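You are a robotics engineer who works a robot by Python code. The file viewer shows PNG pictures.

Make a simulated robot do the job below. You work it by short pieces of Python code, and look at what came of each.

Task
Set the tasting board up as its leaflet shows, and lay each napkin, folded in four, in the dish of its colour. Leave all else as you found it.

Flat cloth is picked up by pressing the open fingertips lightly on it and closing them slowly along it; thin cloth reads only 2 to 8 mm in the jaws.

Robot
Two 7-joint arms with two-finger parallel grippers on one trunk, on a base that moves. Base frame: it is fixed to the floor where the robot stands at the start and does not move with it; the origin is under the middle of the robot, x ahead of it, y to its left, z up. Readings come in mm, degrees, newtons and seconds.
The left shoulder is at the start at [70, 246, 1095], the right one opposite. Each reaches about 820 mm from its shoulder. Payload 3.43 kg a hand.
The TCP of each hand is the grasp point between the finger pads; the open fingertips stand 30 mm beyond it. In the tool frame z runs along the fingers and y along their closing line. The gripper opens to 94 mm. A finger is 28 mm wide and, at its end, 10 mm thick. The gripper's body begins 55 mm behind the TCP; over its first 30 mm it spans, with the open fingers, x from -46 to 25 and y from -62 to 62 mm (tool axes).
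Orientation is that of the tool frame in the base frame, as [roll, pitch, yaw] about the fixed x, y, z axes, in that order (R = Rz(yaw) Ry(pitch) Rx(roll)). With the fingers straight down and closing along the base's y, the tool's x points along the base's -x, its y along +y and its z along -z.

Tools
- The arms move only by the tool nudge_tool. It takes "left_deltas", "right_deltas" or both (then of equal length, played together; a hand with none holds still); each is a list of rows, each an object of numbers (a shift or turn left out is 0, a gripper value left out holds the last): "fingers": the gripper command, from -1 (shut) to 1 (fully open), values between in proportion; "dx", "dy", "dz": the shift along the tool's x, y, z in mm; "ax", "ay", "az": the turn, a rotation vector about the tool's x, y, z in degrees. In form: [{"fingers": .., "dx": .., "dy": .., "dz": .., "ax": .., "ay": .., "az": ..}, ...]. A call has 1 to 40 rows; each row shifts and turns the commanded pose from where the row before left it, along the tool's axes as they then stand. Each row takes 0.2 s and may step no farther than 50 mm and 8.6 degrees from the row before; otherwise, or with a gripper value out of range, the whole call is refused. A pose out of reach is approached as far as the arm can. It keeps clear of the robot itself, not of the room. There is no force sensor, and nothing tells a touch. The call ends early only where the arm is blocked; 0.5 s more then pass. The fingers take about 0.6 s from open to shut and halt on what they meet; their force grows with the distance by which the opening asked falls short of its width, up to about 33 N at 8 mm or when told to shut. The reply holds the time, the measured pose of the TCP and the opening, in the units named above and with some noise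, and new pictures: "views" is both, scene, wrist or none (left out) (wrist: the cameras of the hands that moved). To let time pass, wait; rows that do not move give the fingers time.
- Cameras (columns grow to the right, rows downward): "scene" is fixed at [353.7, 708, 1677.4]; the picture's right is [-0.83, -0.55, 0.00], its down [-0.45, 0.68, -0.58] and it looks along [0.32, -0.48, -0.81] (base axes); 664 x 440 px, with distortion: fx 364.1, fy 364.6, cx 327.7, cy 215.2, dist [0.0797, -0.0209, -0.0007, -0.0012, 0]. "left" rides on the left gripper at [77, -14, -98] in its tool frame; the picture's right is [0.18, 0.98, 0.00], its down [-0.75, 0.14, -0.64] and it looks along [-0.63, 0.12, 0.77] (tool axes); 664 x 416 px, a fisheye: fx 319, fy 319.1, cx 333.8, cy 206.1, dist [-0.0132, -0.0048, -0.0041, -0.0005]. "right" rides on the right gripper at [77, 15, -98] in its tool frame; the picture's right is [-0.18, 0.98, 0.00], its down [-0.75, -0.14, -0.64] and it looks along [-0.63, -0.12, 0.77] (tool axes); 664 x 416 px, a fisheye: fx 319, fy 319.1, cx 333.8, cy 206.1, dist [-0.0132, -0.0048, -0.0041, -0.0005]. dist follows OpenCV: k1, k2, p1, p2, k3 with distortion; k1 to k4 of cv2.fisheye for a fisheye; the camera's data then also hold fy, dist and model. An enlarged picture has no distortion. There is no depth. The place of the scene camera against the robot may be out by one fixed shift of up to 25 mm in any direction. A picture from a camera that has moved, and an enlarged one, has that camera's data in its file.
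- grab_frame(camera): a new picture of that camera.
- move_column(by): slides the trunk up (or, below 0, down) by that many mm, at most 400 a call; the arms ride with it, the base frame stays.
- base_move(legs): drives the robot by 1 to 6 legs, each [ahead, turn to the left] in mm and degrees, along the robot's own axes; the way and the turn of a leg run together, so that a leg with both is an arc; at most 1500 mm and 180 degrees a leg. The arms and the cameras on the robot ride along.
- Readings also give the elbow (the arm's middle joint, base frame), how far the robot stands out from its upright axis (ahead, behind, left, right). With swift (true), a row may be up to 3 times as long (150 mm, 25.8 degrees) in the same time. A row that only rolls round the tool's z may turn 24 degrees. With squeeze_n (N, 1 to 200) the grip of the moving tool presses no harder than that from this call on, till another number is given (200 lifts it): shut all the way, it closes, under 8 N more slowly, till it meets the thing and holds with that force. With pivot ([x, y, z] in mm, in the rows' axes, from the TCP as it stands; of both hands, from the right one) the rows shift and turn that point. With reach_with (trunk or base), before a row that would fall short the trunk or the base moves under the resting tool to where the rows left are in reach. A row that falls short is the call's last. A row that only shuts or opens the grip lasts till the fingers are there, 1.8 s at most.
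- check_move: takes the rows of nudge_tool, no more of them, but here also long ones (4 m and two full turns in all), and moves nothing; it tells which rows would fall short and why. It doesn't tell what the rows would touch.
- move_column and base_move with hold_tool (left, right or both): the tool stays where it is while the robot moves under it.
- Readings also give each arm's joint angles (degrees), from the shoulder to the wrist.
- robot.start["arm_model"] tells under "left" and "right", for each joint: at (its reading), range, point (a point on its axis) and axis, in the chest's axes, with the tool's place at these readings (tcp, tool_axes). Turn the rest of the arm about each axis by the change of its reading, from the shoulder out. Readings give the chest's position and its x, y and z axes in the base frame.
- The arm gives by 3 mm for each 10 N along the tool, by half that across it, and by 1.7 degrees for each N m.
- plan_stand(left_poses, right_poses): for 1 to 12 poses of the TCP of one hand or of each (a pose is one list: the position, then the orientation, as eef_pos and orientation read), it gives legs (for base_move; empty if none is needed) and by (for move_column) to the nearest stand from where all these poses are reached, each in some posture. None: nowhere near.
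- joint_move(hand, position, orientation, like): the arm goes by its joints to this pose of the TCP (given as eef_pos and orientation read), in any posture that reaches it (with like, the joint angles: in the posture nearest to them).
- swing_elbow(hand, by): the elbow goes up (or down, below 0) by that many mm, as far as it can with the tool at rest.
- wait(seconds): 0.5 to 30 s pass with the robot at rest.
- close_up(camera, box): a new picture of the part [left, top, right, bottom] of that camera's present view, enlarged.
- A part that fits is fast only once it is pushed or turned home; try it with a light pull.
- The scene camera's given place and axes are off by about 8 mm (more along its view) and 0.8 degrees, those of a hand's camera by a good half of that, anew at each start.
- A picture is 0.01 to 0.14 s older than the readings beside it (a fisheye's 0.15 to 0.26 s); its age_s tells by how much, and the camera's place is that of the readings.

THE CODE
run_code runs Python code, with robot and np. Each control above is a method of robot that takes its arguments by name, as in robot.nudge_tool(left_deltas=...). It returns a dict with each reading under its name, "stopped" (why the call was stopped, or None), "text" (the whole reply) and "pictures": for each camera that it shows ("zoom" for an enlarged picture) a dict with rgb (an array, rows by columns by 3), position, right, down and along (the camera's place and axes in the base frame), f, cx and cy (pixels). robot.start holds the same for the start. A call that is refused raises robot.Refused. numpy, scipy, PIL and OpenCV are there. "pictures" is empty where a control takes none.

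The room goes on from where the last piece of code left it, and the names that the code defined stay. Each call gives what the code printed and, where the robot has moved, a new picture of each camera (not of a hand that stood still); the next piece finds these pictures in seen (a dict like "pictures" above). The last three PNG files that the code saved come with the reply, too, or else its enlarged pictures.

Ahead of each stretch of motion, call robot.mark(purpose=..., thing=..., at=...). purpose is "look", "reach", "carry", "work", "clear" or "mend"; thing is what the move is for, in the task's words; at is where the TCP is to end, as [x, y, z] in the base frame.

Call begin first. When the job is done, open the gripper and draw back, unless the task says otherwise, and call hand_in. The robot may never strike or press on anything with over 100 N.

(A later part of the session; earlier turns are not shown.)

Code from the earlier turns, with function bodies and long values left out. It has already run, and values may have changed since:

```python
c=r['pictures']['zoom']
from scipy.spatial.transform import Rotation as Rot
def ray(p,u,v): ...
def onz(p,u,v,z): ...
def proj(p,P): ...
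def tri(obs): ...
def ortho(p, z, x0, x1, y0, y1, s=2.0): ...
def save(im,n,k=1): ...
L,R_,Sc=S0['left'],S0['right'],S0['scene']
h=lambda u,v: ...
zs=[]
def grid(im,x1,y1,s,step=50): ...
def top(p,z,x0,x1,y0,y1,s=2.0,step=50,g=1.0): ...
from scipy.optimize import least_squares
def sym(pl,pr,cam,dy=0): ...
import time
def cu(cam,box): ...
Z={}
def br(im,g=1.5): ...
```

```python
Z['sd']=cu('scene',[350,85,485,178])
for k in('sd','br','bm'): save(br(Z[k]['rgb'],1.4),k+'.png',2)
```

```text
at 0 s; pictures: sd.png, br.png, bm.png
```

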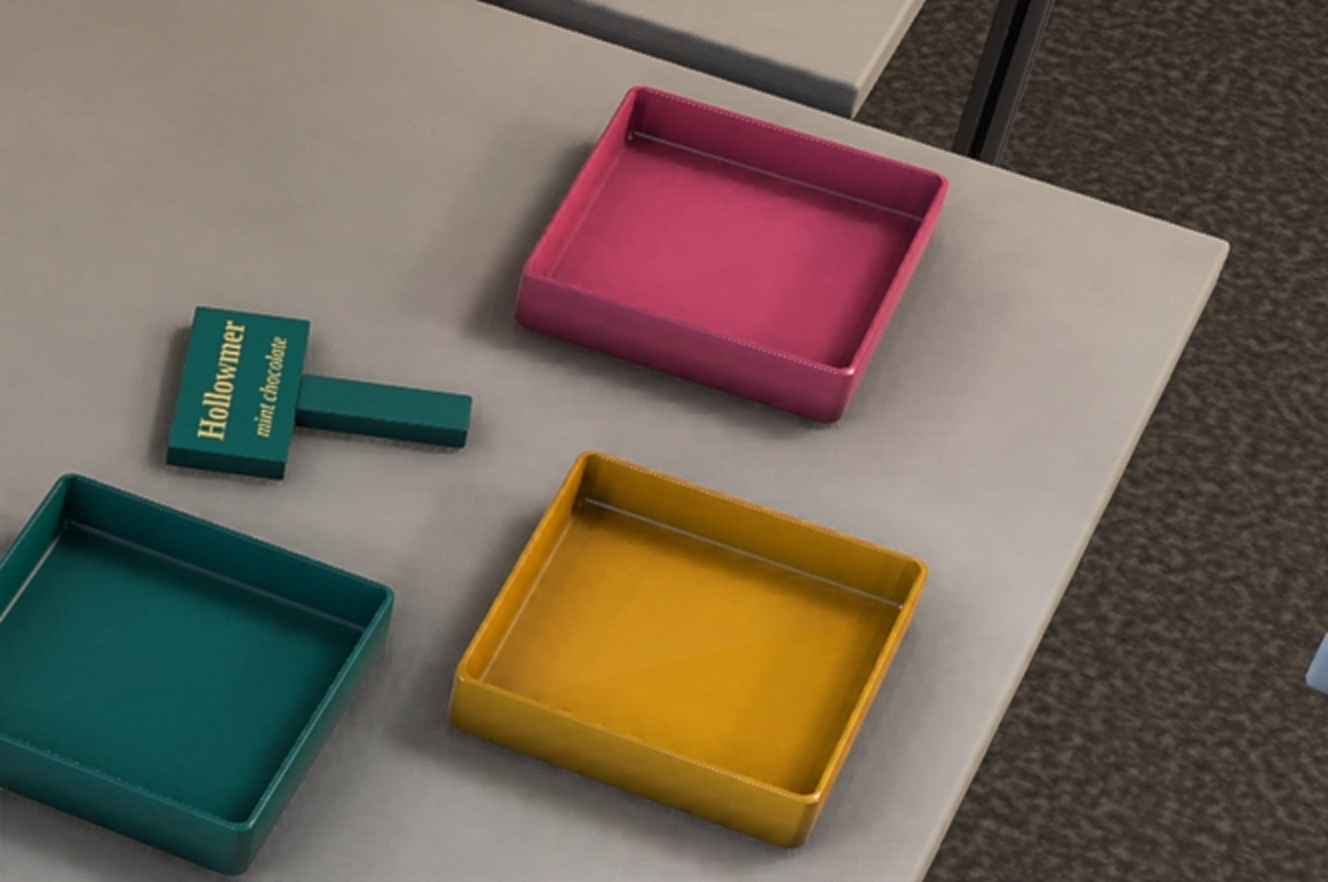

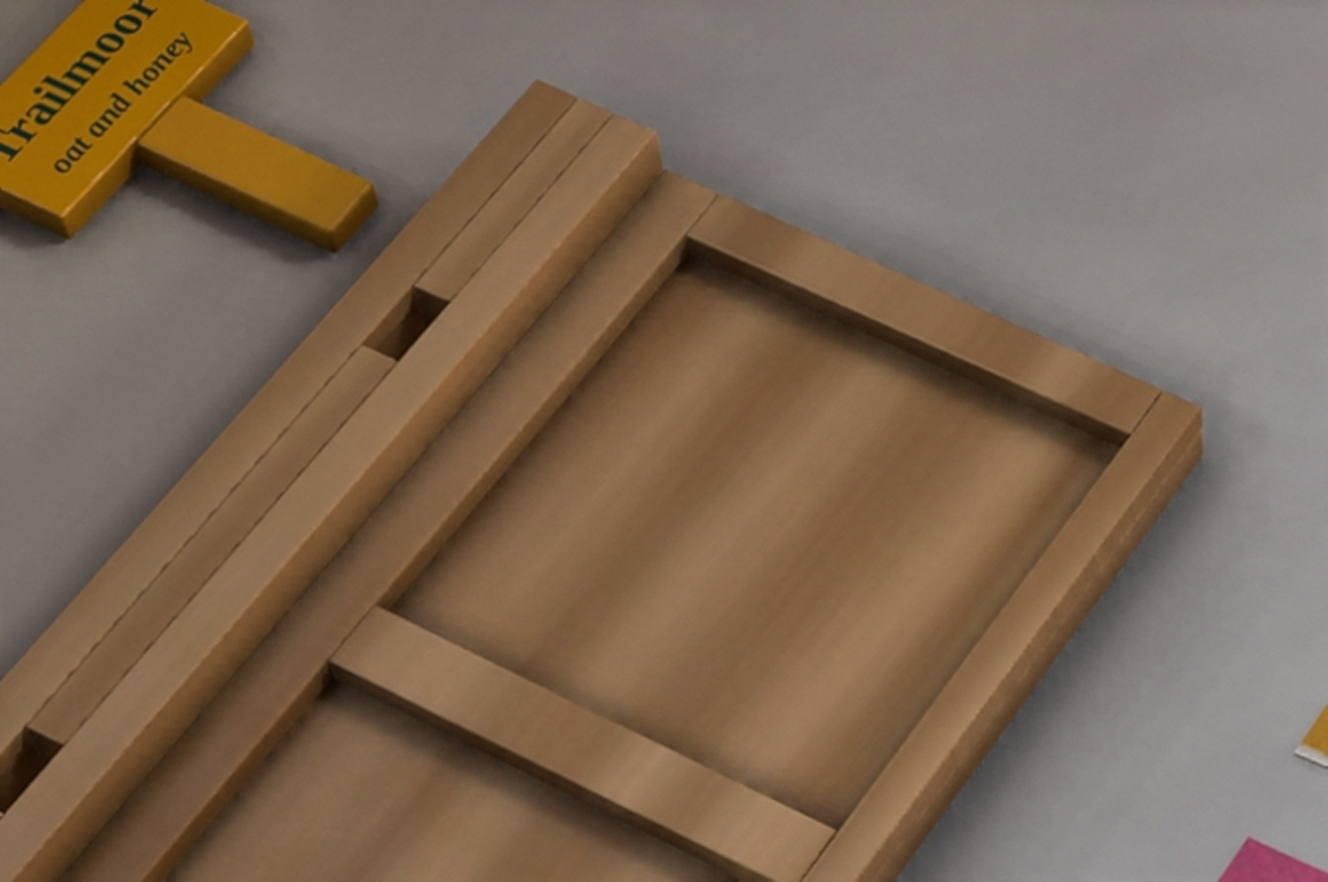

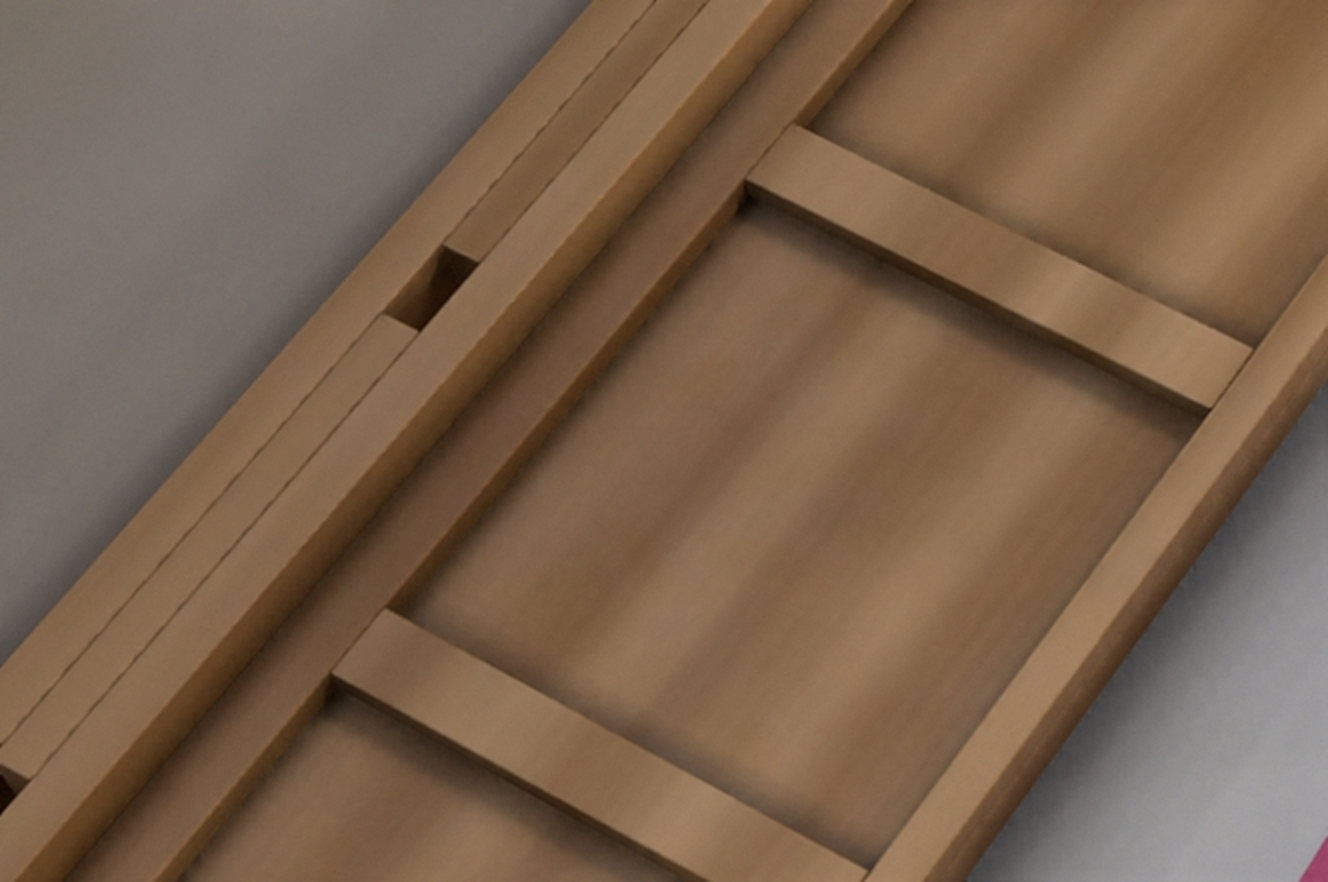

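```python
PAR={}; PRI={}; OBS=[]
def par(n,v,s=None):
    PAR[n]=np.atleast_1d(np.array(v,float)).copy()
    if s is not None: PRI[n]=(PAR[n].copy(),np.ones_like(PAR[n])*s)
par('scene',np.zeros(6),[18,18,18,.8,.8,.8]); par('left',np.zeros(6),[2.5,2.5,3.5,.4,.4,.4]); par('right',np.zeros(6),[2.5,2.5,3.5,.4,.4,.4])
def fix(p,cam,P=None):
    P=P or PAR; q=dict(p); A=np.stack([p['right'],p['down'],p['along']],1).astype(float); c=P[cam]
    q['position']=np.array(p['position'])+A@c[:3]
    A2=A@Rot.from_rotvec(np.radians(c[3:])).as_matrix()
    q['right'],q['down'],q['along']=A2.T; return q
def Rz(a): a=np.radians(a); return np.array([[np.cos(a),-np.sin(a),0],[np.sin(a),np.cos(a),0],[0,0,1]])
def ob(p,cam,uv,fn,k=2,s=1.0,tag=''):
    OBS.append((p,cam,(np.array(uv,float)-(k-1)/2)/k,fn,s,tag))
par('zt',803)
for n,(x,y) in dict(t=(560,550),p=(580,320),y=(597,88)).items():
    for cn,(a,b) in dict(fr=(1,-1),nr=(-1,-1),nl=(-1,1),fl=(1,1)).items(): par('n'+n+cn,[x+100*a,y+100*b])
N=lambda n:(lambda P: np.r_[P['n'+n],P['zt']+1.5])
for n,zp,cs in [('t',zs[0],[(293,41),(513,167),(371,433),(135,272)]),('p',zs[1],[(253,46),(500,166),(367,414),(104,264)]),('y',zs[2],[(269,67),(538,182),(415,414),(125,275)])]:
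    for cn,uv in zip(['fr','nr','nl','fl'],cs): ob(zp,'scene',uv,N(n+cn),1,1.2,'nap')
for k,cam,n,uv in [('La','left','ynl',(864,428)),('La','left','pnr',(973,428)),('Lb','left','pnl',(226,432)),('Lb','left','tnr',(305,432)),('Lb','left','tnl',(893,484)),('Lb','left','tfl',(520,849)),
  ('Ra','right','ynr',(424,1086)),('Ra','right','ynl',(813,1000)),('Ra','right','yfl',(688,1251)),('Ra','right','pnr',(872,982)),('Ra','right','pfr',(727,1242)),('Ra','right','pfl',(1060,1187)),('Ra','right','tfr',(1109,1177))]:
    ob(Z[k],cam,uv,N(n),2,1.0,'nap')
# board: origin = centre of the middle slot, on the table
par('B',[917,385,4.4]); par('bd',[150,21,10,45,22,132,105,230,18,185]) # pitch, slot w, slot t, rail h, frame h, recess, recess centre, half length, rail half, front
def Bw(P,x,y,z): return np.r_[P['B'][:2],P['zt']]+Rz(P['B'][2])@np.array([x,y,z])
def slot(i,a,b): return lambda P:Bw(P,a*P['bd'][2]/2,i*P['bd'][0]+b*P['bd'][1]/2,P['bd'][3])
def rec(i,a,b): return lambda P:Bw(P,-P['bd'][6]+a*P['bd'][5]/2,i*P['bd'][0]+b*P['bd'][5]/2,P['bd'][4])
def rail(a,b,t=1): return lambda P:Bw(P,a*P['bd'][8],b*P['bd'][7],P['bd'][3] if t else P['bd'][4])
def front(b,t=1): return lambda P:Bw(P,-P['bd'][9],b*P['bd'][7],P['bd'][4]*t)
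Q=[(1,-1),(-1,-1),(-1,1),(1,1)]
for k,i,cs in [('ys',-1,[(652,468),(689,484),(637,544),(602,527)]),('bl',1,[(498,73),(535,95),(470,170),(433,149)]),('bm',0,[(442,245),(480,263),(420,331),(384,312)])]:
    for q,uv in zip(Q,cs): ob(Z[k],'scene',uv,slot(i,*q),tag='board')
for k,i,cs in [('br',-1,[(686,235),(1130,436),(837,831),(379,604)]),('bl',1,[None,(1274,247),(897,757),(424,465)]),('bm',0,[(746,179),(1211,410),(868,872),(387,608)])]:
    for q,uv in zip(Q,cs):
        if uv: ob(Z[k],'scene',uv,rec(i,*q),tag='board')
for k,uv,fn in [('ys',(777,260),rail(1,-1)),('ys',(895,314),rail(-1,-1)),('ys',(902,350),rail(-1,-1,0)),('bl',(158,385),rail(1,1)),('bl',(287,461),rail(-1,1)),('bl',(310,487),rail(-1,1,0)),('bl',(895,852),front(1)),('bl',(913,876),front(1,0)),('br',(1201,409),front(-1))]: ob(Z[k],'scene',uv,fn,tag='board')
for k,cam,uv,fn in [('Rb','right',(583,288),slot(-1,0,0)),('Rb','right',(777,265),slot(0,0,0)),('Rb','right',(991,239),slot(1,0,0)),('Rb','right',(1316,53),front(1)),('Rb','right',(1137,210),rail(-1,1)),('Lb','left',(319,960),front(1))]: ob(Z[k],cam,uv,fn,tag='board')
# signs: origin = centre of head
par('sd',[76,44,9,19,84]) # head w, head h, thickness, stem w, centre to tip
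for n,v in dict(p=[922,-135,-2],t=[788,-250,25],y=[1078,200,5]).items(): par('S'+n,v)
def sgl(P,j):
    w,hh,t,sw,l=P['sd']
    return np.array([(hh/2,w/2,t),(hh/2,-w/2,t),(-hh/2,-w/2,t),(-hh/2,w/2,t),(-hh/2,w/2,0),(-l,-sw/2,t),(-l,sw/2,t),(-l,sw/2,0),(-l,-sw/2,0),(-hh/2,-w/2,0),(hh/2,w/2,0),(hh/2,-w/2,0)][j])
def sg(n,j): return lambda P: np.r_[P['S'+n][:2],P['zt']]+Rz(P['S'+n][2])@sgl(P,j)
for n,k,cs in [('y','ys',[(170,338),(360,145),(487,202),(298,399),(306,420),(611,364),(567,411),(573,433)]),('p','ps',[(146,407),(312,260),(427,317),(264,467),(265,490),(545,466),(505,503),(505,524)]),('t','ps',[(781,393),(818,214),(961,232),(930,411),(927,434),(1166,327),(1161,372),(1157,393)])]:
    for j,uv in enumerate(cs): ob(Z[k],'scene',uv,sg(n,j),tag='sign'+n)
ob(Z['Ld'],'left',(944,849),sg('t',5),tag='signt'); ob(Z['Ld'],'left',(993,828),sg('t',7),tag='signt')
par('dd',[126,28])
for n,v in dict(p=[665,-420,6],t=[735,-105,5],y=[590,-220,7]).items(): par('D'+n,v)
def ds(n,a,b,t=1): return lambda P: np.r_[P['D'+n][:2],P['zt']]+Rz(P['D'+n][2])@np.array([a*P['dd'][0]/2,b*P['dd'][0]/2,P['dd'][1]*t])
for n,k,cam,cs in [('y','Rd','right',[(455,1021),(200,585),(930,402),(1068,897)]),('y','Ld','left',[(908,795),(683,522),(1095,540),None]),('y','sd','scene',[(586,452),(927,565),(815,802),(457,676)]),('p','sd','scene',[(634,86),(948,179),(850,376),(524,270)]),('p','Ld','left',[(458,864),None,(540,637),(775,877)]),('t','ps','scene',[(655,426),(1067,574),(888,880),(449,713)])]:
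    for q,uv in zip(Q,cs):
        if uv: ob(Z[k],cam,uv,ds(n,*q),s=2.5,tag='dish'+n)
for n,k,cam,uv,q in [('y','Rd','right',(905,319),(-1,1)),('y','Rd','right',(220,490),(-1,-1)),('y','sd','scene',(797,848),(-1,1)),('y','sd','scene',(448,722),(1,1)),('p','sd','scene',(835,421),(-1,1)),('t','ps','scene',(451,773),(1,1))]: ob(Z[k],cam,uv,ds(n,*q,0),s=2.5,tag='dish'+n)
EXTRA=[]
def solve(free=None,verbose=True):
    names=free or list(PAR); idx=np.cumsum([0]+[len(PAR[n]) for n in names])
    def unpack(x):
        P=dict(PAR); P.update({n:x[idx[i]:idx[i+1]] for i,n in enumerate(names)}); return P
    def res(x,show=False):
        P=unpack(x); r=[]; cache={}
        for p,cam,uv,fn,s,tag in OBS:
            if id(p) not in cache:
                q=fix(p,cam,P)
                if 'grp' in p: q['position']=q['position']+P[p['grp']][:3]; 
                if 'grp' in p:
                    Rg=Rot.from_rotvec(np.radians(P[p['grp']][3:])).as_matrix()
                    for k in('right','down','along'): q[k]=Rg@q[k]
                cache[id(p)]=q
            e=(proj(cache[id(p)],fn(P))[0]-uv); r+=list(e/s)
            if show and np.linalg.norm(e/s)>2.5: print('  big',cam,tag,uv,e)
        for n in names:
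            if n in PRI: r+=list((P[n]-PRI[n][0])/PRI[n][1])
        for f in EXTRA: r+=list(np.atleast_1d(f(P)))
        return np.array(r)
    s=least_squares(res,np.concatenate([PAR[n] for n in names]),loss='soft_l1',f_scale=2)
    PAR.update({k:v.copy() for k,v in unpack(s.x).items()}); res(s.x,verbose)
    sd=np.sqrt(np.diag(np.linalg.pinv(s.jac.T@s.jac)))
    print('rms',np.sqrt(np.mean(s.fun**2)))
    return {n:sd[idx[i]:idx[i+1]] for i,n in enumerate(names)}
np.set_printoptions(precision=2,suppress=True,linewidth=150)
SD=solve()
for n in PAR: print(n,PAR[n],'+-',SD[n][:3])
```

```text
rms 0.4428534600551105
scene [ 12.3  -23.6   12.7   -0.32  -0.58  -0.62] +- [6.39 3.51 9.04]
left [ 1.23  1.77 -0.8  -0.12  0.28 -0.1 ] +- [2.41 2.13 2.58]
right [-1.04 -1.48  1.3   0.53 -0.32  0.11] +- [2.43 2.13 2.7 ]
zt [794.64] +- [4.64]
ntfr [674.75 467.07] +- [5.69 6.11]
ntnr [466.75 449.47] +- [3.86 5.66]
ntnl [449.66 656.63] +- [4.34 7.96]
ntfl [657.35 672.97] +- [5.92 8.32]
npfr [696.81 234.37] +- [5.6  3.99]
npnr [488.54 216.64] +- [3.57 3.31]
npnl [471.8  423.91] +- [3.83 5.38]
npfl [678.75 439.93] +- [5.66 5.84]
nyfr [717.8    1.68] +- [5.77 3.  ]
nynr [510.73 -14.94] +- [3.71 2.33]
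nynl [493.38 190.73] +- [3.58 3.1 ]
nyfl [700.68 207.89] +- [5.61 3.77]
B [930.8  395.95   5.3 ] +- [8.18 5.88 0.27]
bd [151.67  21.42  10.94  32.98  18.77 132.61 102.93 234.02  18.59 180.69] +- [1.76 0.38 0.34]
sd [79.36 42.92  8.31 18.89 85.19] +- [0.98 0.61 0.39]
Sp [ 929.66 -125.95   -2.54] +- [8.02 3.82 0.39]
St [ 799.84 -240.91   23.27] +- [6.7  4.05 0.4 ]
Sy [1084.66  219.05    5.25] +- [9.78 4.98 0.36]
dd [126.37  24.24] +- [1.54 0.81]
Dp [ 680.6  -408.93    7.52] +- [5.76 5.33 0.52]
Dt [748.56 -92.59   6.62] +- [6.08 3.16 0.56]
Dy [ 600.74 -208.06    6.83] +- [4.63 3.28 0.36]
at 0 s; pictures: none, as the robot has not moved
```

```python
pr=fix(Z['Ra'],'right')
s_=sym(np.array(h(350,545)),np.array(h(190,585)),pr); print('base top front',s_)
zb=s_[0][2]
for uv in [(102,148),(425,32),(110,108),(140,85)]: print('col',onz(pr,*h(*uv),zb),onz(pr,*h(*uv),zb+20))
pc=fix(c,'scene'); zt=PAR['zt'][0]
A_=onz(pc,323,428,zt); B_=onz(pc,493,233,zt); print('leaflet foot',A_,B_)
e=(B_-A_)/np.linalg.norm(B_-A_)
for uv,P0 in [((170,190),A_),((388,9),B_)]:
    o,d=ray(pc,*uv); print('top',o+d*((P0-o)@e)/(d@e))
ps_=fix(Sc,'scene')
print('table corners',[onz(ps_,*uv,zt) for uv in [(478,110),(50,306),(317,440),(330,62)]])
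AM=robot.start['arm_model']
def fk(hand,q,full=False):
    m=AM[hand]; R=np.eye(3); t=np.zeros(3); pts=[];axs=[]
    for i in range(7):
        a=np.array(m['axis'][i]); a=a/np.linalg.norm(a); p=np.array(m['point'][i])
        pts.append(R@p+t); axs.append(R@a)
        Ri=Rot.from_rotvec(a*np.radians(q[i]-m['at'][i])).as_matrix()
        t=R@(p-Ri@p)+t; R=R@Ri
    T=R@np.array(m['tcp'])+t; Rt=R@np.array(m['tool_axes']).T
    return (T,Rt,np.array(pts),np.array(axs)) if full else (T,Rt)
def ik(hand,T,Rt,q0,it=80,mg=3):
    rg=np.array(AM[hand]['range']); q=np.array(q0,float)
    for k in range(it):
        t,r,pts,axs=fk(hand,q,True)
        e=np.r_[(T-t)/200,Rot.from_matrix(Rt@r.T).as_rotvec()]
        if np.linalg.norm(e)<2e-3: return q,0.
        J=np.vstack([np.cross(axs,t-pts).T/200,axs.T]); w=np.ones(7)
        for _ in range(3):
            Jw=J*w; dq=np.degrees(Jw.T@np.linalg.solve(Jw@Jw.T+.003*np.eye(6),e))
            bad=((q<=rg[:,0]+mg+1e-6)&(dq<0))|((q>=rg[:,1]-mg-1e-6)&(dq>0))
            if not bad.any(): break
            w[bad]=0
        dq*=min(1,15/max(abs(dq).max(),1e-9)); q=np.clip(q+dq,rg[:,0]+mg,rg[:,1]-mg)
    return q,np.linalg.norm(e)*200
def toolR(yaw,tilt=0,flip=False):
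    # fingers down; yaw 0: camera on the robot's side (flip: on the far side); tilt>0: fingers point ahead
    R0=np.diag([1.,-1,-1]) if flip else np.diag([-1.,1,-1])
    return Rz(yaw)@Rot.from_euler('y',-tilt,degrees=True).as_matrix()@R0
def inchest(st,T,R): 
    x,y,hd,z=st; return Rz(-hd)@(np.array(T,float)-[x,y,z]),Rz(-hd)@R
rng=np.random.default_rng(0)
def sols(hand,st,T,R,n=14):
    T,R=inchest(st,T,R); rg=np.array(AM[hand]['range']); out=[]
    for k in range(n):
        q0=np.array(AM[hand]['at']) if k==0 else np.r_[rng.uniform(40,160),rng.uniform(0,80),rng.uniform(-60,90),rng.uniform(40,120),rng.uniform(-150,150,3)]
        q,e=ik(hand,T,R,q0)
        if e==0: out.append(q)
    return out
print(toolR(0,30)[:,2])
for hand in('left','right'): 
    m=AM[hand]; P_=np.array(m['point']); print(np.linalg.norm(P_[3]-P_[1]),np.linalg.norm(P_[5]-P_[3]), [fk(hand,[0,0,0,0,0,0,0],True)[2]])
```

```text
base top front (array([ 5138052.13, -3839105.09, 35962067.66]), array([-74.54,   9.44, -79.45,  13.34]))
col [14899818.81 -1694651.83 35962067.66] [14899827.1  -1694652.77 35962087.66]
col [ 14797518.69 -11884031.77  35962067.66] [ 14797526.92 -11884038.38  35962087.66]
col [15489444.24 -2095165.18 35962067.66] [15489452.85 -2095166.35 35962087.66]
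col [15664566.43 -3109254.02 35962067.66] [15664575.15 -3109255.75 35962087.66]
leaflet foot [972.02  56.11 794.64] [1009.39 -360.54  794.64]
top [1121.57   69.52 1055.88]
top [1159.72 -347.06 1054.9 ]
table corners [array([ 526.49, -535.68,  794.64]), array([1121.54,  772.25,  794.64]), array([414.67, 637.98, 794.64]), array([1147.44, -485.23,  794.64])]
[ 0.5   0.   -0.87]
290.9897936354469 335.7352826260594 [array([[  69.9 ,  177.1 ,    0.1 ],
       [  69.9 ,  246.3 ,    0.1 ],
       [  69.87,  246.3 ,  -86.75],
       [  40.22,  246.26, -289.38],
       [  69.91,  246.26, -396.35],
       [  69.94,  246.23, -623.79],
       [  69.96,  246.23, -678.79]])]
291.06074967264135 335.81311767112373 [array([[  69.9 , -177.1 ,    0.1 ],
       [  69.9 , -246.3 ,    0.1 ],
       [  69.92, -246.32,  -86.79],
       [  40.31, -246.34, -289.45],
       [  70.01, -246.35, -396.53],
       [  69.96, -246.37, -623.95],
       [  70.  , -246.39, -678.95]])]
at 0 s; pictures: none, as the robot has not moved
```

```python
f_=lambda q: np.r_[proj(pr,[q[0],q[1],q[2]])[0]-h(350,545), proj(pr,[q[0],-q[1],q[2]])[0]-h(190,585)]
s_=least_squares(f_,[250,70,250]); print(s_.x,s_.fun); zb=s_.x[2]
for uv in [(102,148),(425,32),(110,108),(140,85)]: print('col',onz(pr,*h(*uv),zb),onz(pr,*h(*uv),zb+20))
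Z['Rc']=cu('right',[200,0,664,120]); save(br(Z['Rc']['rgb'],2),'Rc.png',1.5)
Z['Lc']=cu('left',[0,0,664,120]); save(br(Z['Lc']['rgb'],2),'Lc.png',1.5)
for k in('Rc','Lc'): print({a:b for a,b in Z[k].items() if a!='rgb'})
```

```text
[201.71  81.49 247.19] [-0.27 -0.99  0.28  1.03]
col [ -45.69 -120.1   247.19] [ -37.4  -121.04  267.19]
col [-43.24 123.23 247.19] [-35.01 116.62 267.19]
col [ -59.77 -110.53  247.19] [ -51.15 -111.7   267.19]
col [-63.95 -86.32 247.19] [-55.24 -88.05 267.19]
{'position': array([ 310.6, -159.6, 1107.9]), 'right': array([0.18, 0.98, 0.  ]), 'down': array([ 0.75, -0.14,  0.64]), 'along': array([ 0.63, -0.12, -0.77]), 'f': 247.6, 'cx': 132.9, 'cy': 530.8, 'age_s': 0.225}
{'position': array([ 250.6,  131.6, 1145.6]), 'right': array([-0.18,  0.98, -0.  ]), 'down': array([0.75, 0.14, 0.64]), 'along': array([ 0.63,  0.12, -0.77]), 'f': 154.8, 'cx': 331.8, 'cy': 331.8, 'age_s': 0.244}
at 0 s; pictures: Rc.png, Lc.png
```

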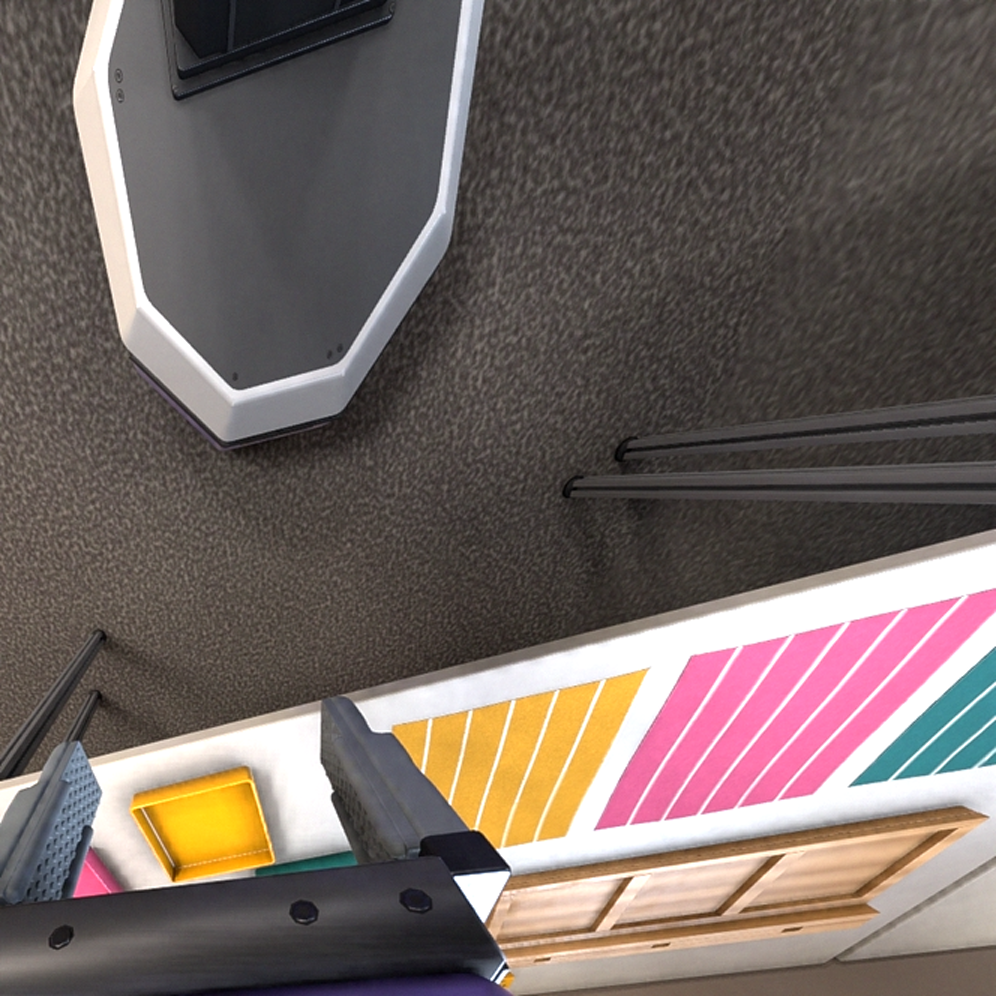

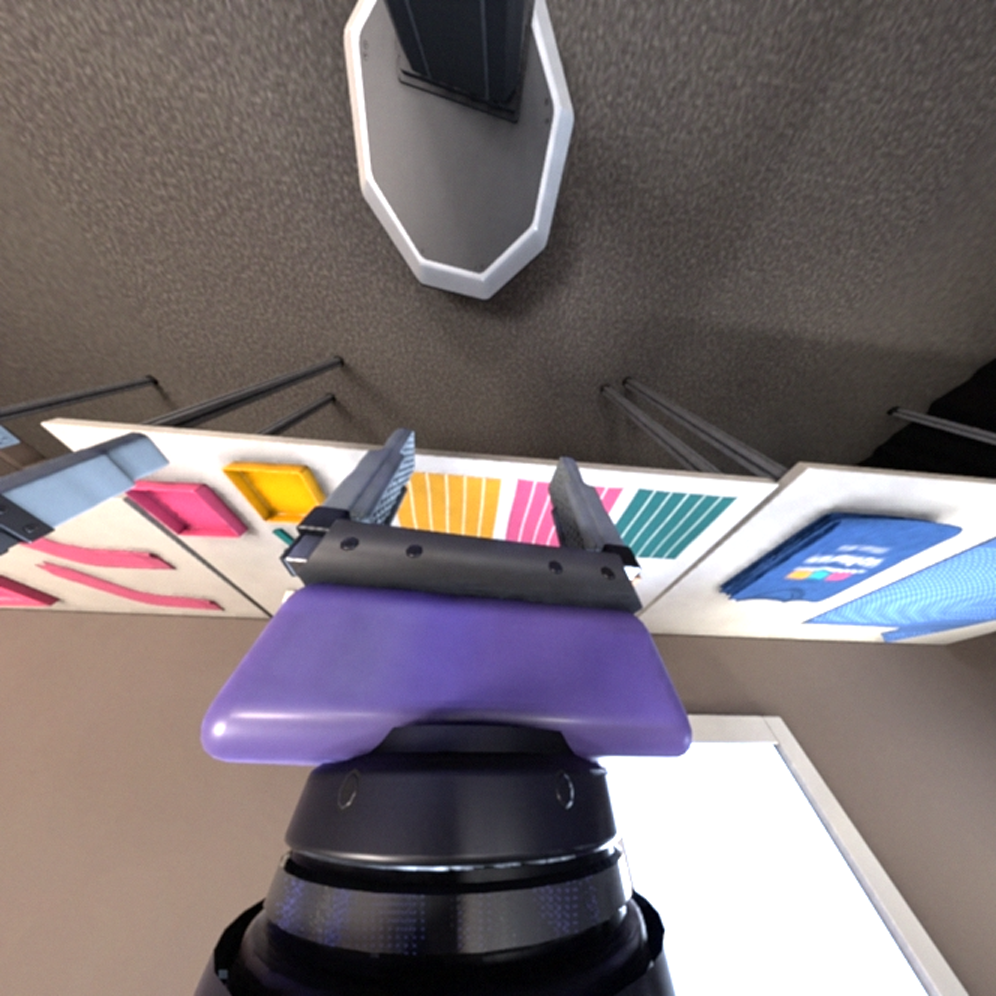

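```python
Z['w']=cu('scene',[0,20,280,230]); save(br(Z['w']['rgb'],1.6),'w.png',2)
Z['hand']=cu('scene',[470,45,600,165]); save(br(Z['hand']['rgb'],1.6),'hand.png',2)
Z['hand2']=cu('scene',[455,125,600,262]); save(br(Z['hand2']['rgb'],1.6),'hand2.png',2)
```

```text
at 0 s; pictures: w.png, hand.png, hand2.png
```

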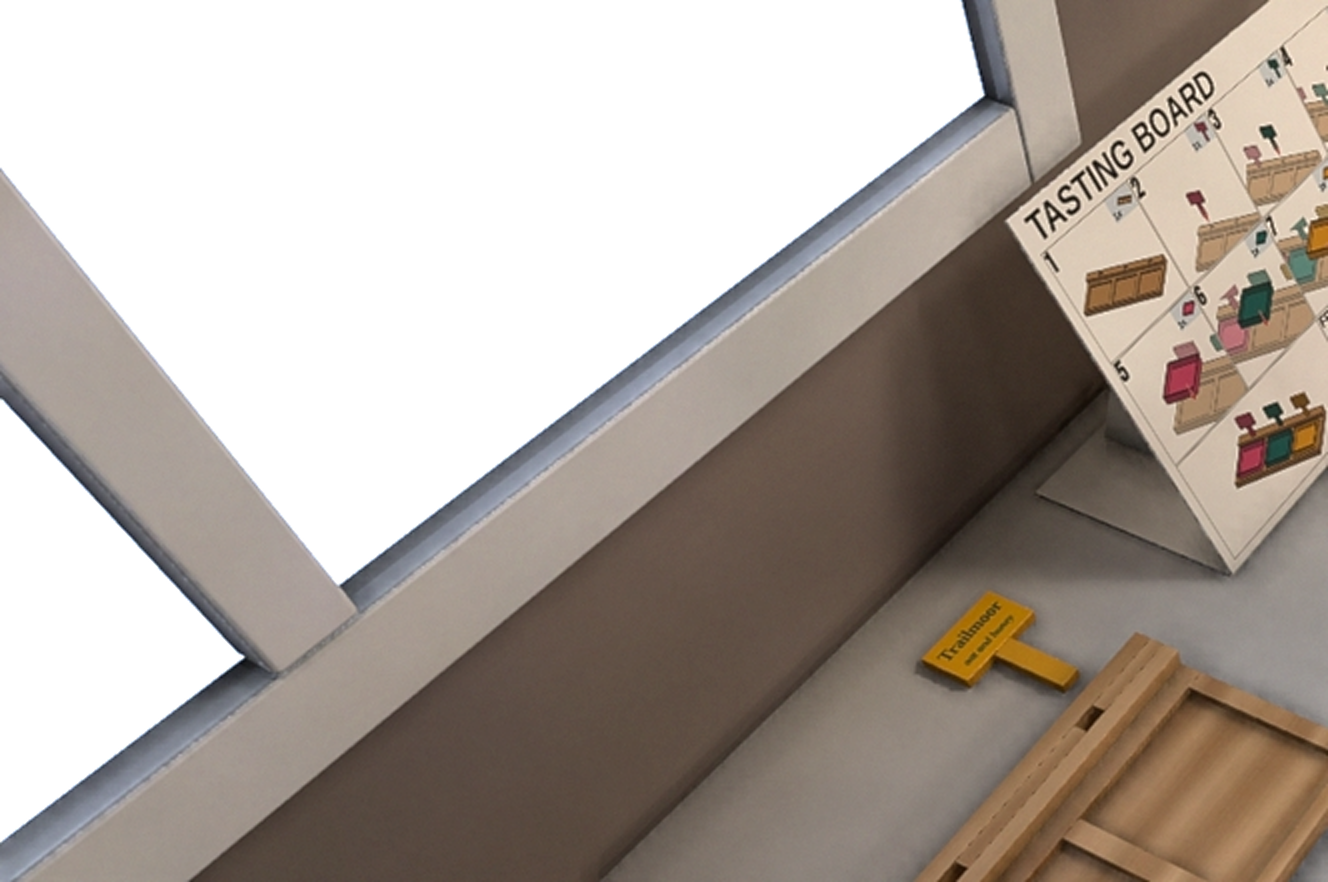

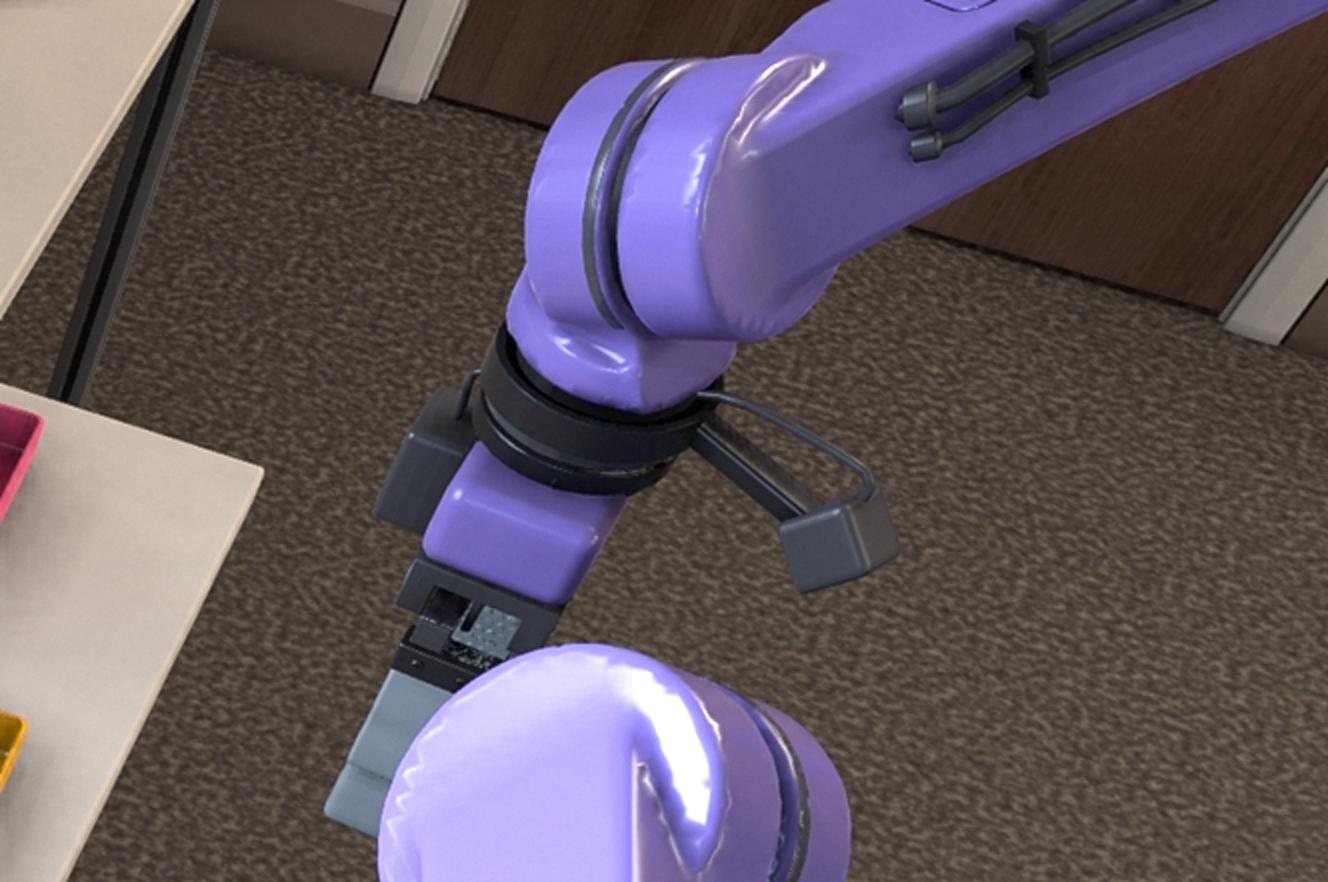

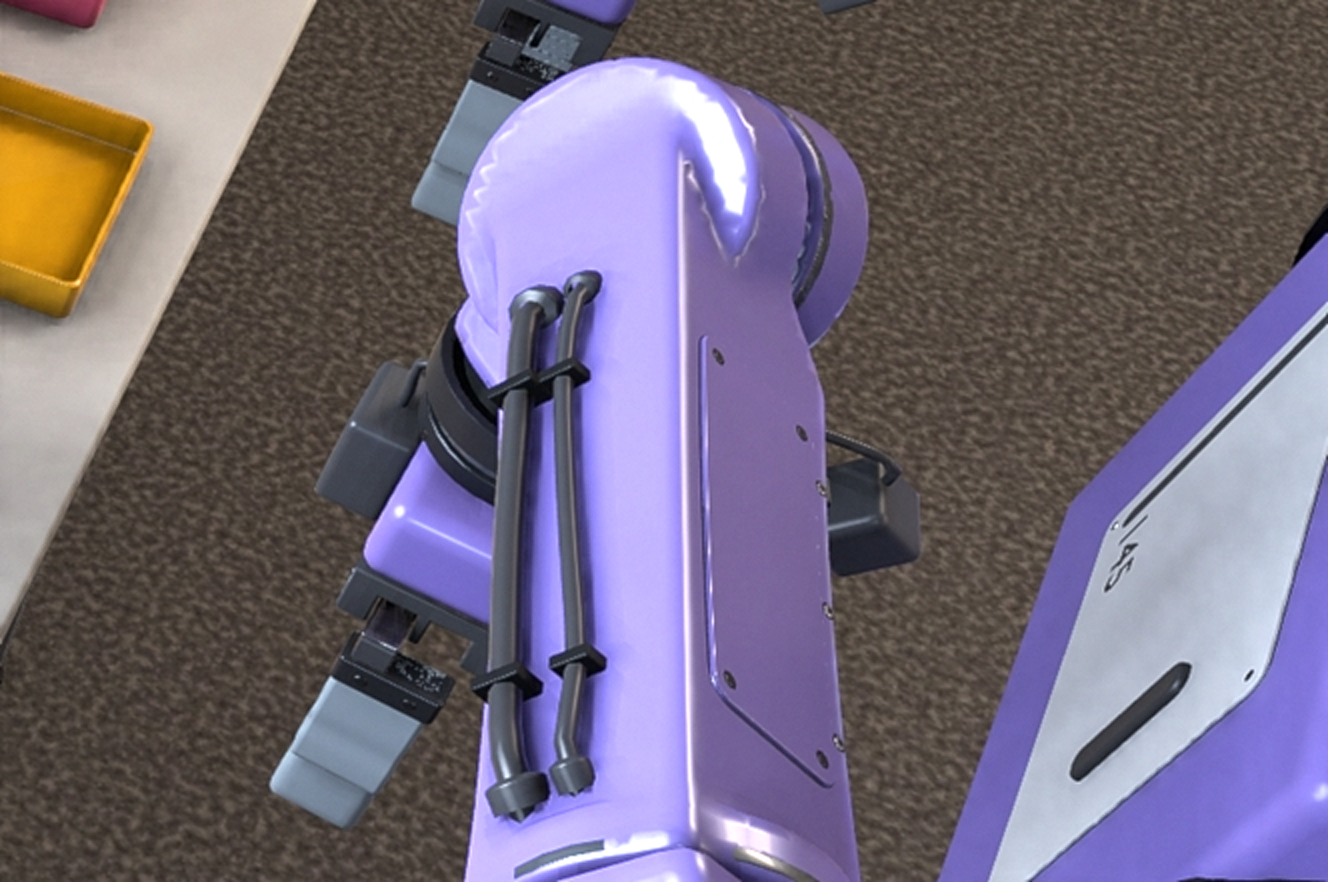

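```python
YAW=5.35; eu=Rz(YAW)[:,0]; ev=Rz(YAW)[:,1]
def line2(obs):
    A=np.zeros((2,2));B=np.zeros(2)
    for p,u,v in obs:
        o,d=ray(p,u,v); o=np.array([o@eu,o[2]]); d=np.array([d@eu,d[2]]); d/=np.linalg.norm(d); M=np.eye(2)-np.outer(d,d); A+=M;B+=M@o
    return np.linalg.solve(A,B)
w=fix(Z['w'],'scene'); rb=fix(Z['Rb'],'right')
print('sill low',line2([(w,*h(600,545)),(rb,*h(1000,621))]),'glass',line2([(w,*h(600,389)),(rb,*h(1100,738))]),'table back',line2([(w,*h(800,680)),(rb,*h(800,322))]))
print('u of yellow sign',np.r_[PAR['Sy'][:2],0]@eu,'table back u',onz(w,*h(800,680),zt)@eu)
h2=fix(Z['hand'],'scene'); TR=np.array(robot.start['right_eef_pos'])
for uv in [(900,552),(810,592),(780,525),(878,490),(375,515)]:
    o,d=ray(h2,*h(*uv)); print(uv,o+d*((TR[1]+25-o[1])/d[1])-TR)
def tipT(tip,R,off=30): return np.array(tip,float)-R[:,2]*off
def sign_poses(n,i,a):
    S=PAR['S'+n]; R=toolR(S[2],-a); T=tipT([S[0],S[1],zt+2+14*np.sin(np.radians(a))],R)
    R2=toolR(YAW,90-a); s=slot(i,0,0)(PAR); T2=tipT(s+[0,0,60],R2)
    return [(T,R),(T2,R2),(T2+[0,0,45],R2)]
PS=sign_poses('p',1,22)+sign_poses('t',0,35)+sign_poses('y',-1,0)[:1]+sign_poses('y',-1,35)[1:]
t0=time.time()
for st in [(460,0,-10,1095),(460,0,-20,1095),(450,-40,-20,1095),(450,0,-30,1150),(470,-80,-10,1150),(480,-120,0,1150),(450,-40,-20,1180)]:
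    o=[]
    for T,R in PS:
        Tc,Rc=inchest(st,T,R); W=Tc-Rc[:,2]*190-[70,246,0]; o.append((int(np.linalg.norm(W)),len(sols('left',st,T,R,6))))
    print(st,o)
print(time.time()-t0)
```

```text
sill low [1157.03 1034.04] glass [1183.17 1093.68] table back [1193.69  795.32]
u of yellow sign 1100.3551350074129 table back u 1194.2944247927717
(900, 552) [-95.92  25.   117.46]
(810, 592) [-80.62  25.    94.32]
(780, 525) [-63.07  25.   112.16]
(878, 490) [-81.33  25.   133.93]
(375, 515) [46.75 25.   64.45]
(460, 0, -10, 1095) [(575, 3), (352, 6), (339, 6), (554, 5), (247, 0), (236, 0), (519, 4), (210, 0), (197, 0)]
(460, 0, -20, 1095) [(532, 3), (359, 5), (346, 0), (514, 6), (236, 0), (225, 0), (481, 5), (176, 0), (160, 0)]
(450, -40, -20, 1095) [(515, 5), (398, 6), (386, 3), (490, 6), (272, 3), (262, 0), (493, 5), (194, 0), (179, 0)]
(450, 0, -30, 1150) [(508, 5), (401, 6), (383, 4), (493, 6), (269, 5), (250, 0), (472, 6), (195, 0), (167, 0)]
(470, -80, -10, 1150) [(533, 3), (438, 5), (422, 5), (505, 1), (315, 5), (299, 5), (524, 2), (241, 0), (219, 0)]
(480, -120, 0, 1150) [(547, 5), (469, 6), (454, 6), (511, 6), (350, 4), (336, 6), (558, 4), (274, 5), (255, 0)]
(450, -40, -20, 1180) [(536, 4), (432, 4), (412, 6), (515, 5), (308, 4), (287, 4), (514, 6), (242, 0), (213, 0)]
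11.013225317001343
at 0 s; pictures: none, as the robot has not moved
```

```python
from scipy.spatial.transform import Slerp
def rd(r,hand): return np.array(r[hand+'_eef_pos'],float),Rot.from_euler('xyz',r[hand+'_orientation'],degrees=True).as_matrix()
CMD={hh:rd(robot.start,hh) for hh in('left','right')}; OPEN={'left':94.,'right':94.}; LAST=robot.start
def slerp(Ra,Rb,t): return Ra@Rot.from_rotvec(Rot.from_matrix(Ra.T@Rb).as_rotvec()*t).as_matrix()
def mix(a,b,t): return (a[0]+(b[0]-a[0])*t,slerp(a[1],b[1],t),a[2]+(b[2]-a[2])*t)
def ang(Ra,Rb): return np.degrees(Rot.from_matrix(Ra.T@Rb).magnitude())
def dense(start,wps,blend=40):
    W=[start]
    for w in wps: W.append((np.array(w[0],float),W[-1][1] if len(w)<2 or w[1] is None else w[1],W[-1][2] if len(w)<3 or w[2] is None else float(w[2])))
    ln=[max(np.linalg.norm(b[0]-a[0]),ang(a[1],b[1])*3,1e-6) for a,b in zip(W,W[1:])]
    out=[W[0]]; cur=W[0]
    for i in range(1,len(W)):
        if i<len(W)-1:
            a=mix(W[i],W[i-1],min(.5,blend/ln[i-1])); b=mix(W[i],W[i+1],min(.5,blend/ln[i]))
            out+=[mix(cur,a,t) for t in np.linspace(0,1,25)[1:]]
            out+=[mix(mix(a,W[i],t),mix(W[i],b,t),t) for t in np.linspace(0,1,17)[1:]]; cur=b
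        else: out+=[mix(cur,W[i],t) for t in np.linspace(0,1,25)[1:]]
    return out
def sample(D,v=42,w=7.5,n=None,ramp=2.0):
    c=np.r_[0,np.cumsum([max(np.linalg.norm(b[0]-a[0])/v,ang(a[1],b[1])/w,abs(b[2]-a[2])/40,1e-9) for a,b in zip(D,D[1:])])]
    prof=lambda n:np.minimum(1,np.minimum(np.arange(n)+.7,np.arange(n)[::-1]+.7)/ramp)
    if n is None:
        n=1
        while prof(n).sum()<c[-1]: n+=1
    s=np.cumsum(prof(n)); s=s/s[-1]*c[-1]; out=[]
    for x in s:
        i=min(np.searchsorted(c,x,'right')-1,len(D)-2); out.append(mix(D[i],D[i+1],min(1,(x-c[i])/(c[i+1]-c[i]))))
    return out
def torows(start,S):
    rows=[]; T,R=start[:2]
    for T2,R2,o in S:
        d=R.T@(T2-T); a=np.degrees(Rot.from_matrix(R.T@R2).as_rotvec())
        rows.append(dict(dx=float(d[0]),dy=float(d[1]),dz=float(d[2]),ax=float(a[0]),ay=float(a[1]),az=float(a[2]),fingers=float(np.clip(o/47-1,-1,1)))); T,R=T2,R2
    return rows
def plan(left=None,right=None,v=42,w=7.5,blend=40,ramp=2.0):
    D={hh:dense((*CMD[hh],OPEN[hh]),wp,blend) for hh,wp in(('left',left),('right',right)) if wp}
    n=max(len(sample(d,v,w,ramp=ramp)) for d in D.values())
    return {hh:sample(d,v,w,n,ramp) for hh,d in D.items()}
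def vcheck(st,left=None,right=None):
    c0=np.array(LAST['chest position']); A=np.array(LAST['chest axes']).T; kw={}
    n=max(len(x) for x in(left,right) if x)
    for hh,wp in(('left',left),('right',right)):
        if not wp: continue
        S=[]
        for T,R in wp:
            Tc,Rc=inchest(st,T,R); S.append((c0+A@Tc,A@Rc,94.))
        S+=[S[-1]]*(n-len(S)); kw[hh+'_deltas']=torows(CMD[hh],S)
    return robot.check_move(**kw)['text']
ST=(450,-130,-20,1150)
def rob(st,P): return np.array([st[0],st[1],0])+Rz(st[2])@np.array(P,float)
park=[(rob(ST,[300,-480,1100]),toolR(ST[2]))]
up=lambda P,dz:(P[0]+[0,0,dz],P[1])
p=sign_poses('p',1,22); t_=sign_poses('t',0,42); y=sign_poses('y',-1,45)
print(vcheck(ST,[up(p[0],100),p[0],up(p[0],130),p[2],p[1]],park))
print(vcheck(ST,[up(p[0],100),up(p[0],130),p[2],up(p[2],50),up(t_[0],120),t_[0],up(t_[0],130),t_[2],t_[1]],park))
R15=toolR(5,15); yg=(tipT([1085,219,800],R15),R15); y2=(tipT([850,85,800],R15),R15); R45=toolR(5,-45); y3=(tipT([850,85,805],R45),R45)
print(vcheck(ST,[up(yg,150),yg,up(yg,80),up(y2,80),y2,y3,up(y3,100),y[2],y[1]],park))
```

```text
every row is in reach
left hand would fall short: row 3, 5, 6, 7, 8 (row 3: joint 2, 7 at its end (1 is at the shoulder); short by 175.0 mm and 23.0 degrees; another posture of the arm reaches the last pose; with reach_with the robot looks for a place from which the rows are in reach)
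left hand would fall short: row 4, 5, 7 (row 4: joint 4 at its end (1 is at the shoulder); short by 60.0 mm and 0.0 degrees; another posture of the arm reaches the last pose; with reach_with the robot looks for a place from which the rows are in reach)
at 0 s; pictures: scene
```

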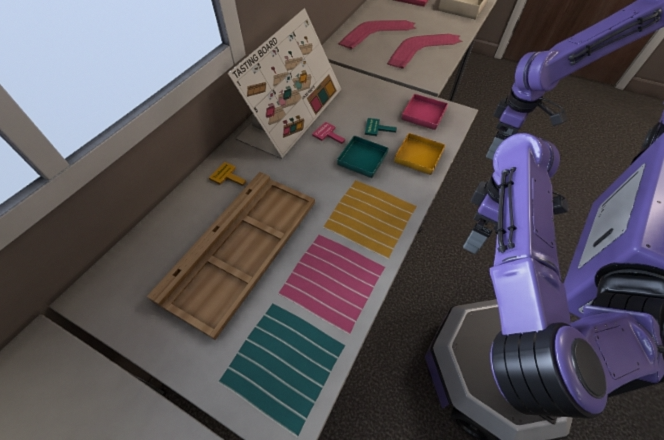

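```python
def Rax(a,d): return Rot.from_rotvec(np.array(a,float)*np.radians(d)).as_matrix()
ZERO={hh:fk(hh,np.zeros(7),True) for hh in('left','right')}
for hh in ZERO: print(hh,np.round(ZERO[hh][3]),np.round(ZERO[hh][1]),ZERO[hh][0])
def allik(hand,T,R,phis=np.arange(-180,180,5)):
    # all postures by elbow angle phi (0 = elbow straight down, + = outward); returns list of (phi,q,elbow)
    T0,R0,P0,A0=ZERO[hand]; A0=np.round(A0); S=P0[1]; E0=P0[3]-S; W0=P0[5]-S; W=T-R[:,2]*190-S; d=np.linalg.norm(W); out=[]
    qs=np.arange(2,144.1,.25); 
    if hand not in _w4: _w4[hand]=np.array([E0+Rax(A0[3],q)@(W0-E0) for q in qs])
    ds_=np.linalg.norm(_w4[hand],axis=1); k0=ds_.argmax()
    if d>ds_[k0] or d<ds_[-1]: return out
    q4=np.interp(-d,-ds_[k0:],qs[k0:]); W4=E0+Rax(A0[3],q4)@(W0-E0)
    a=W4/np.linalg.norm(W4); b=E0-a*(E0@a); b/=np.linalg.norm(b); F0=np.stack([a,b,np.cross(a,b)],1)
    n=W/d; dn=np.array([0,0,-1.])+n*n[2]; dn/=np.linalg.norm(dn); sd_=np.cross(n,dn)*(1 if hand=='left' else -1)
    rg=np.array(AM[hand]['range'])
    for ph in phis:
        bb=dn*np.cos(np.radians(ph))+sd_*np.sin(np.radians(ph)); R3=np.stack([n,bb,np.cross(n,bb)],1)@F0.T
        e=Rot.from_matrix(R3).as_euler('YXZ',degrees=True); Rw=(R3@Rax(A0[3],q4)).T@R@R0.T
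        ax6='X' if abs(A0[5][0])>.5 else 'Y'; f=Rot.from_matrix(Rw).as_euler('Z'+ax6+'Z',degrees=True); wr=lambda x:(x+180)%360-180
        for e_ in (e,wr(np.array([e[0]+180,180-e[1],e[2]+180]))):
            for f_ in (f,wr(np.array([f[0]+180,-f[1],f[2]+180]))):
                q=np.array([e_[0]*A0[0][1],e_[1]*A0[1][0],e_[2]*A0[2][2],q4,f_[0]*A0[4][2],f_[1]*A0[5].sum(),f_[2]*A0[6][2]])
                if (q>=rg[:,0]).all() and (q<=rg[:,1]).all(): out.append((ph,q,S+R3@E0))
    return out
_w4={}
import warnings; warnings.filterwarnings('ignore')
T,R=fk('left',AM['left']['at'])
for s in allik('left',T,R,np.arange(-180,180,20)): print(s[0],np.round(s[1]),np.round(s[2]),np.round(fk('left',s[1])[0]-T))
```

```text
left [[ 0. -1.  0.]
 [ 1.  0.  0.]
 [-0.  0.  1.]
 [-0.  1. -0.]
 [-0. -0.  1.]
 [-0. -1.  1.]
 [-0. -0.  1.]] [[-1. -0.  0.]
 [-0.  1.  0.]
 [-0.  0. -1.]] [  69.98  246.24 -813.79]
right [[ 0. -1.  0.]
 [-1.  0. -0.]
 [ 0. -0. -1.]
 [ 0.  1. -0.]
 [ 0. -0. -1.]
 [-0. -1. -1.]
 [-0. -0. -1.]] [[-1.  0. -0.]
 [ 0.  1. -0.]
 [ 0. -0. -1.]] [  70.   -246.37 -813.95]
60 [ 68.  37. 140. 132. -79.   0.  91.] [303. 406. -70.] [  -3. -149.  307.]
60 [ 68.  37. 140. 132. 101.  -0. -89.] [303. 406. -70.] [  -3. -149.  307.]
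80 [ 88.  50. 120. 132. -71.   0.  86.] [277. 450.   9.] [  13. -176.  260.]
80 [ 88.  50. 120. 132. 109.  -0. -94.] [277. 450.   9.] [  13. -176.  260.]
100 [119.  55.  90. 132. -62.   0.  79.] [238. 466.  92.] [  37. -185.  210.]
100 [ 119.   55.   90.  132.  118.   -0. -101.] [238. 466.  92.] [  37. -185.  210.]
100 [-61. 125. -90. 132. -62.   0.  79.] [238. 466.  92.] [  37. -185.  210.]
100 [ -61.  125.  -90.  132.  118.   -0. -101.] [238. 466.  92.] [  37. -185.  210.]
120 [149.  50.  60. 132. -51.   0.  69.] [189. 450. 170.] [  66. -176.  163.]
120 [ 149.   50.   60.  132.  129.   -0. -111.] [189. 450. 170.] [  66. -176.  163.]
120 [ -31.  130. -120.  132.  -51.    0.   69.] [189. 450. 170.] [  66. -176.  163.]
120 [ -31.  130. -120.  132.  129.   -0. -111.] [189. 450. 170.] [  66. -176.  163.]
140 [169.  37.  40. 132. -38.   0.  57.] [136. 406. 234.] [  97. -150.  125.]
140 [ 169.   37.   40.  132.  142.   -0. -123.] [136. 406. 234.] [  98. -150.  125.]
140 [ -11.  143. -140.  132.  -38.    0.   57.] [136. 406. 234.] [  97. -150.  125.]
140 [ -11.  143. -140.  132.  142.   -0. -123.] [136. 406. 234.] [  97. -149.  125.]
at 0 s; pictures: none, as the robot has not moved
```

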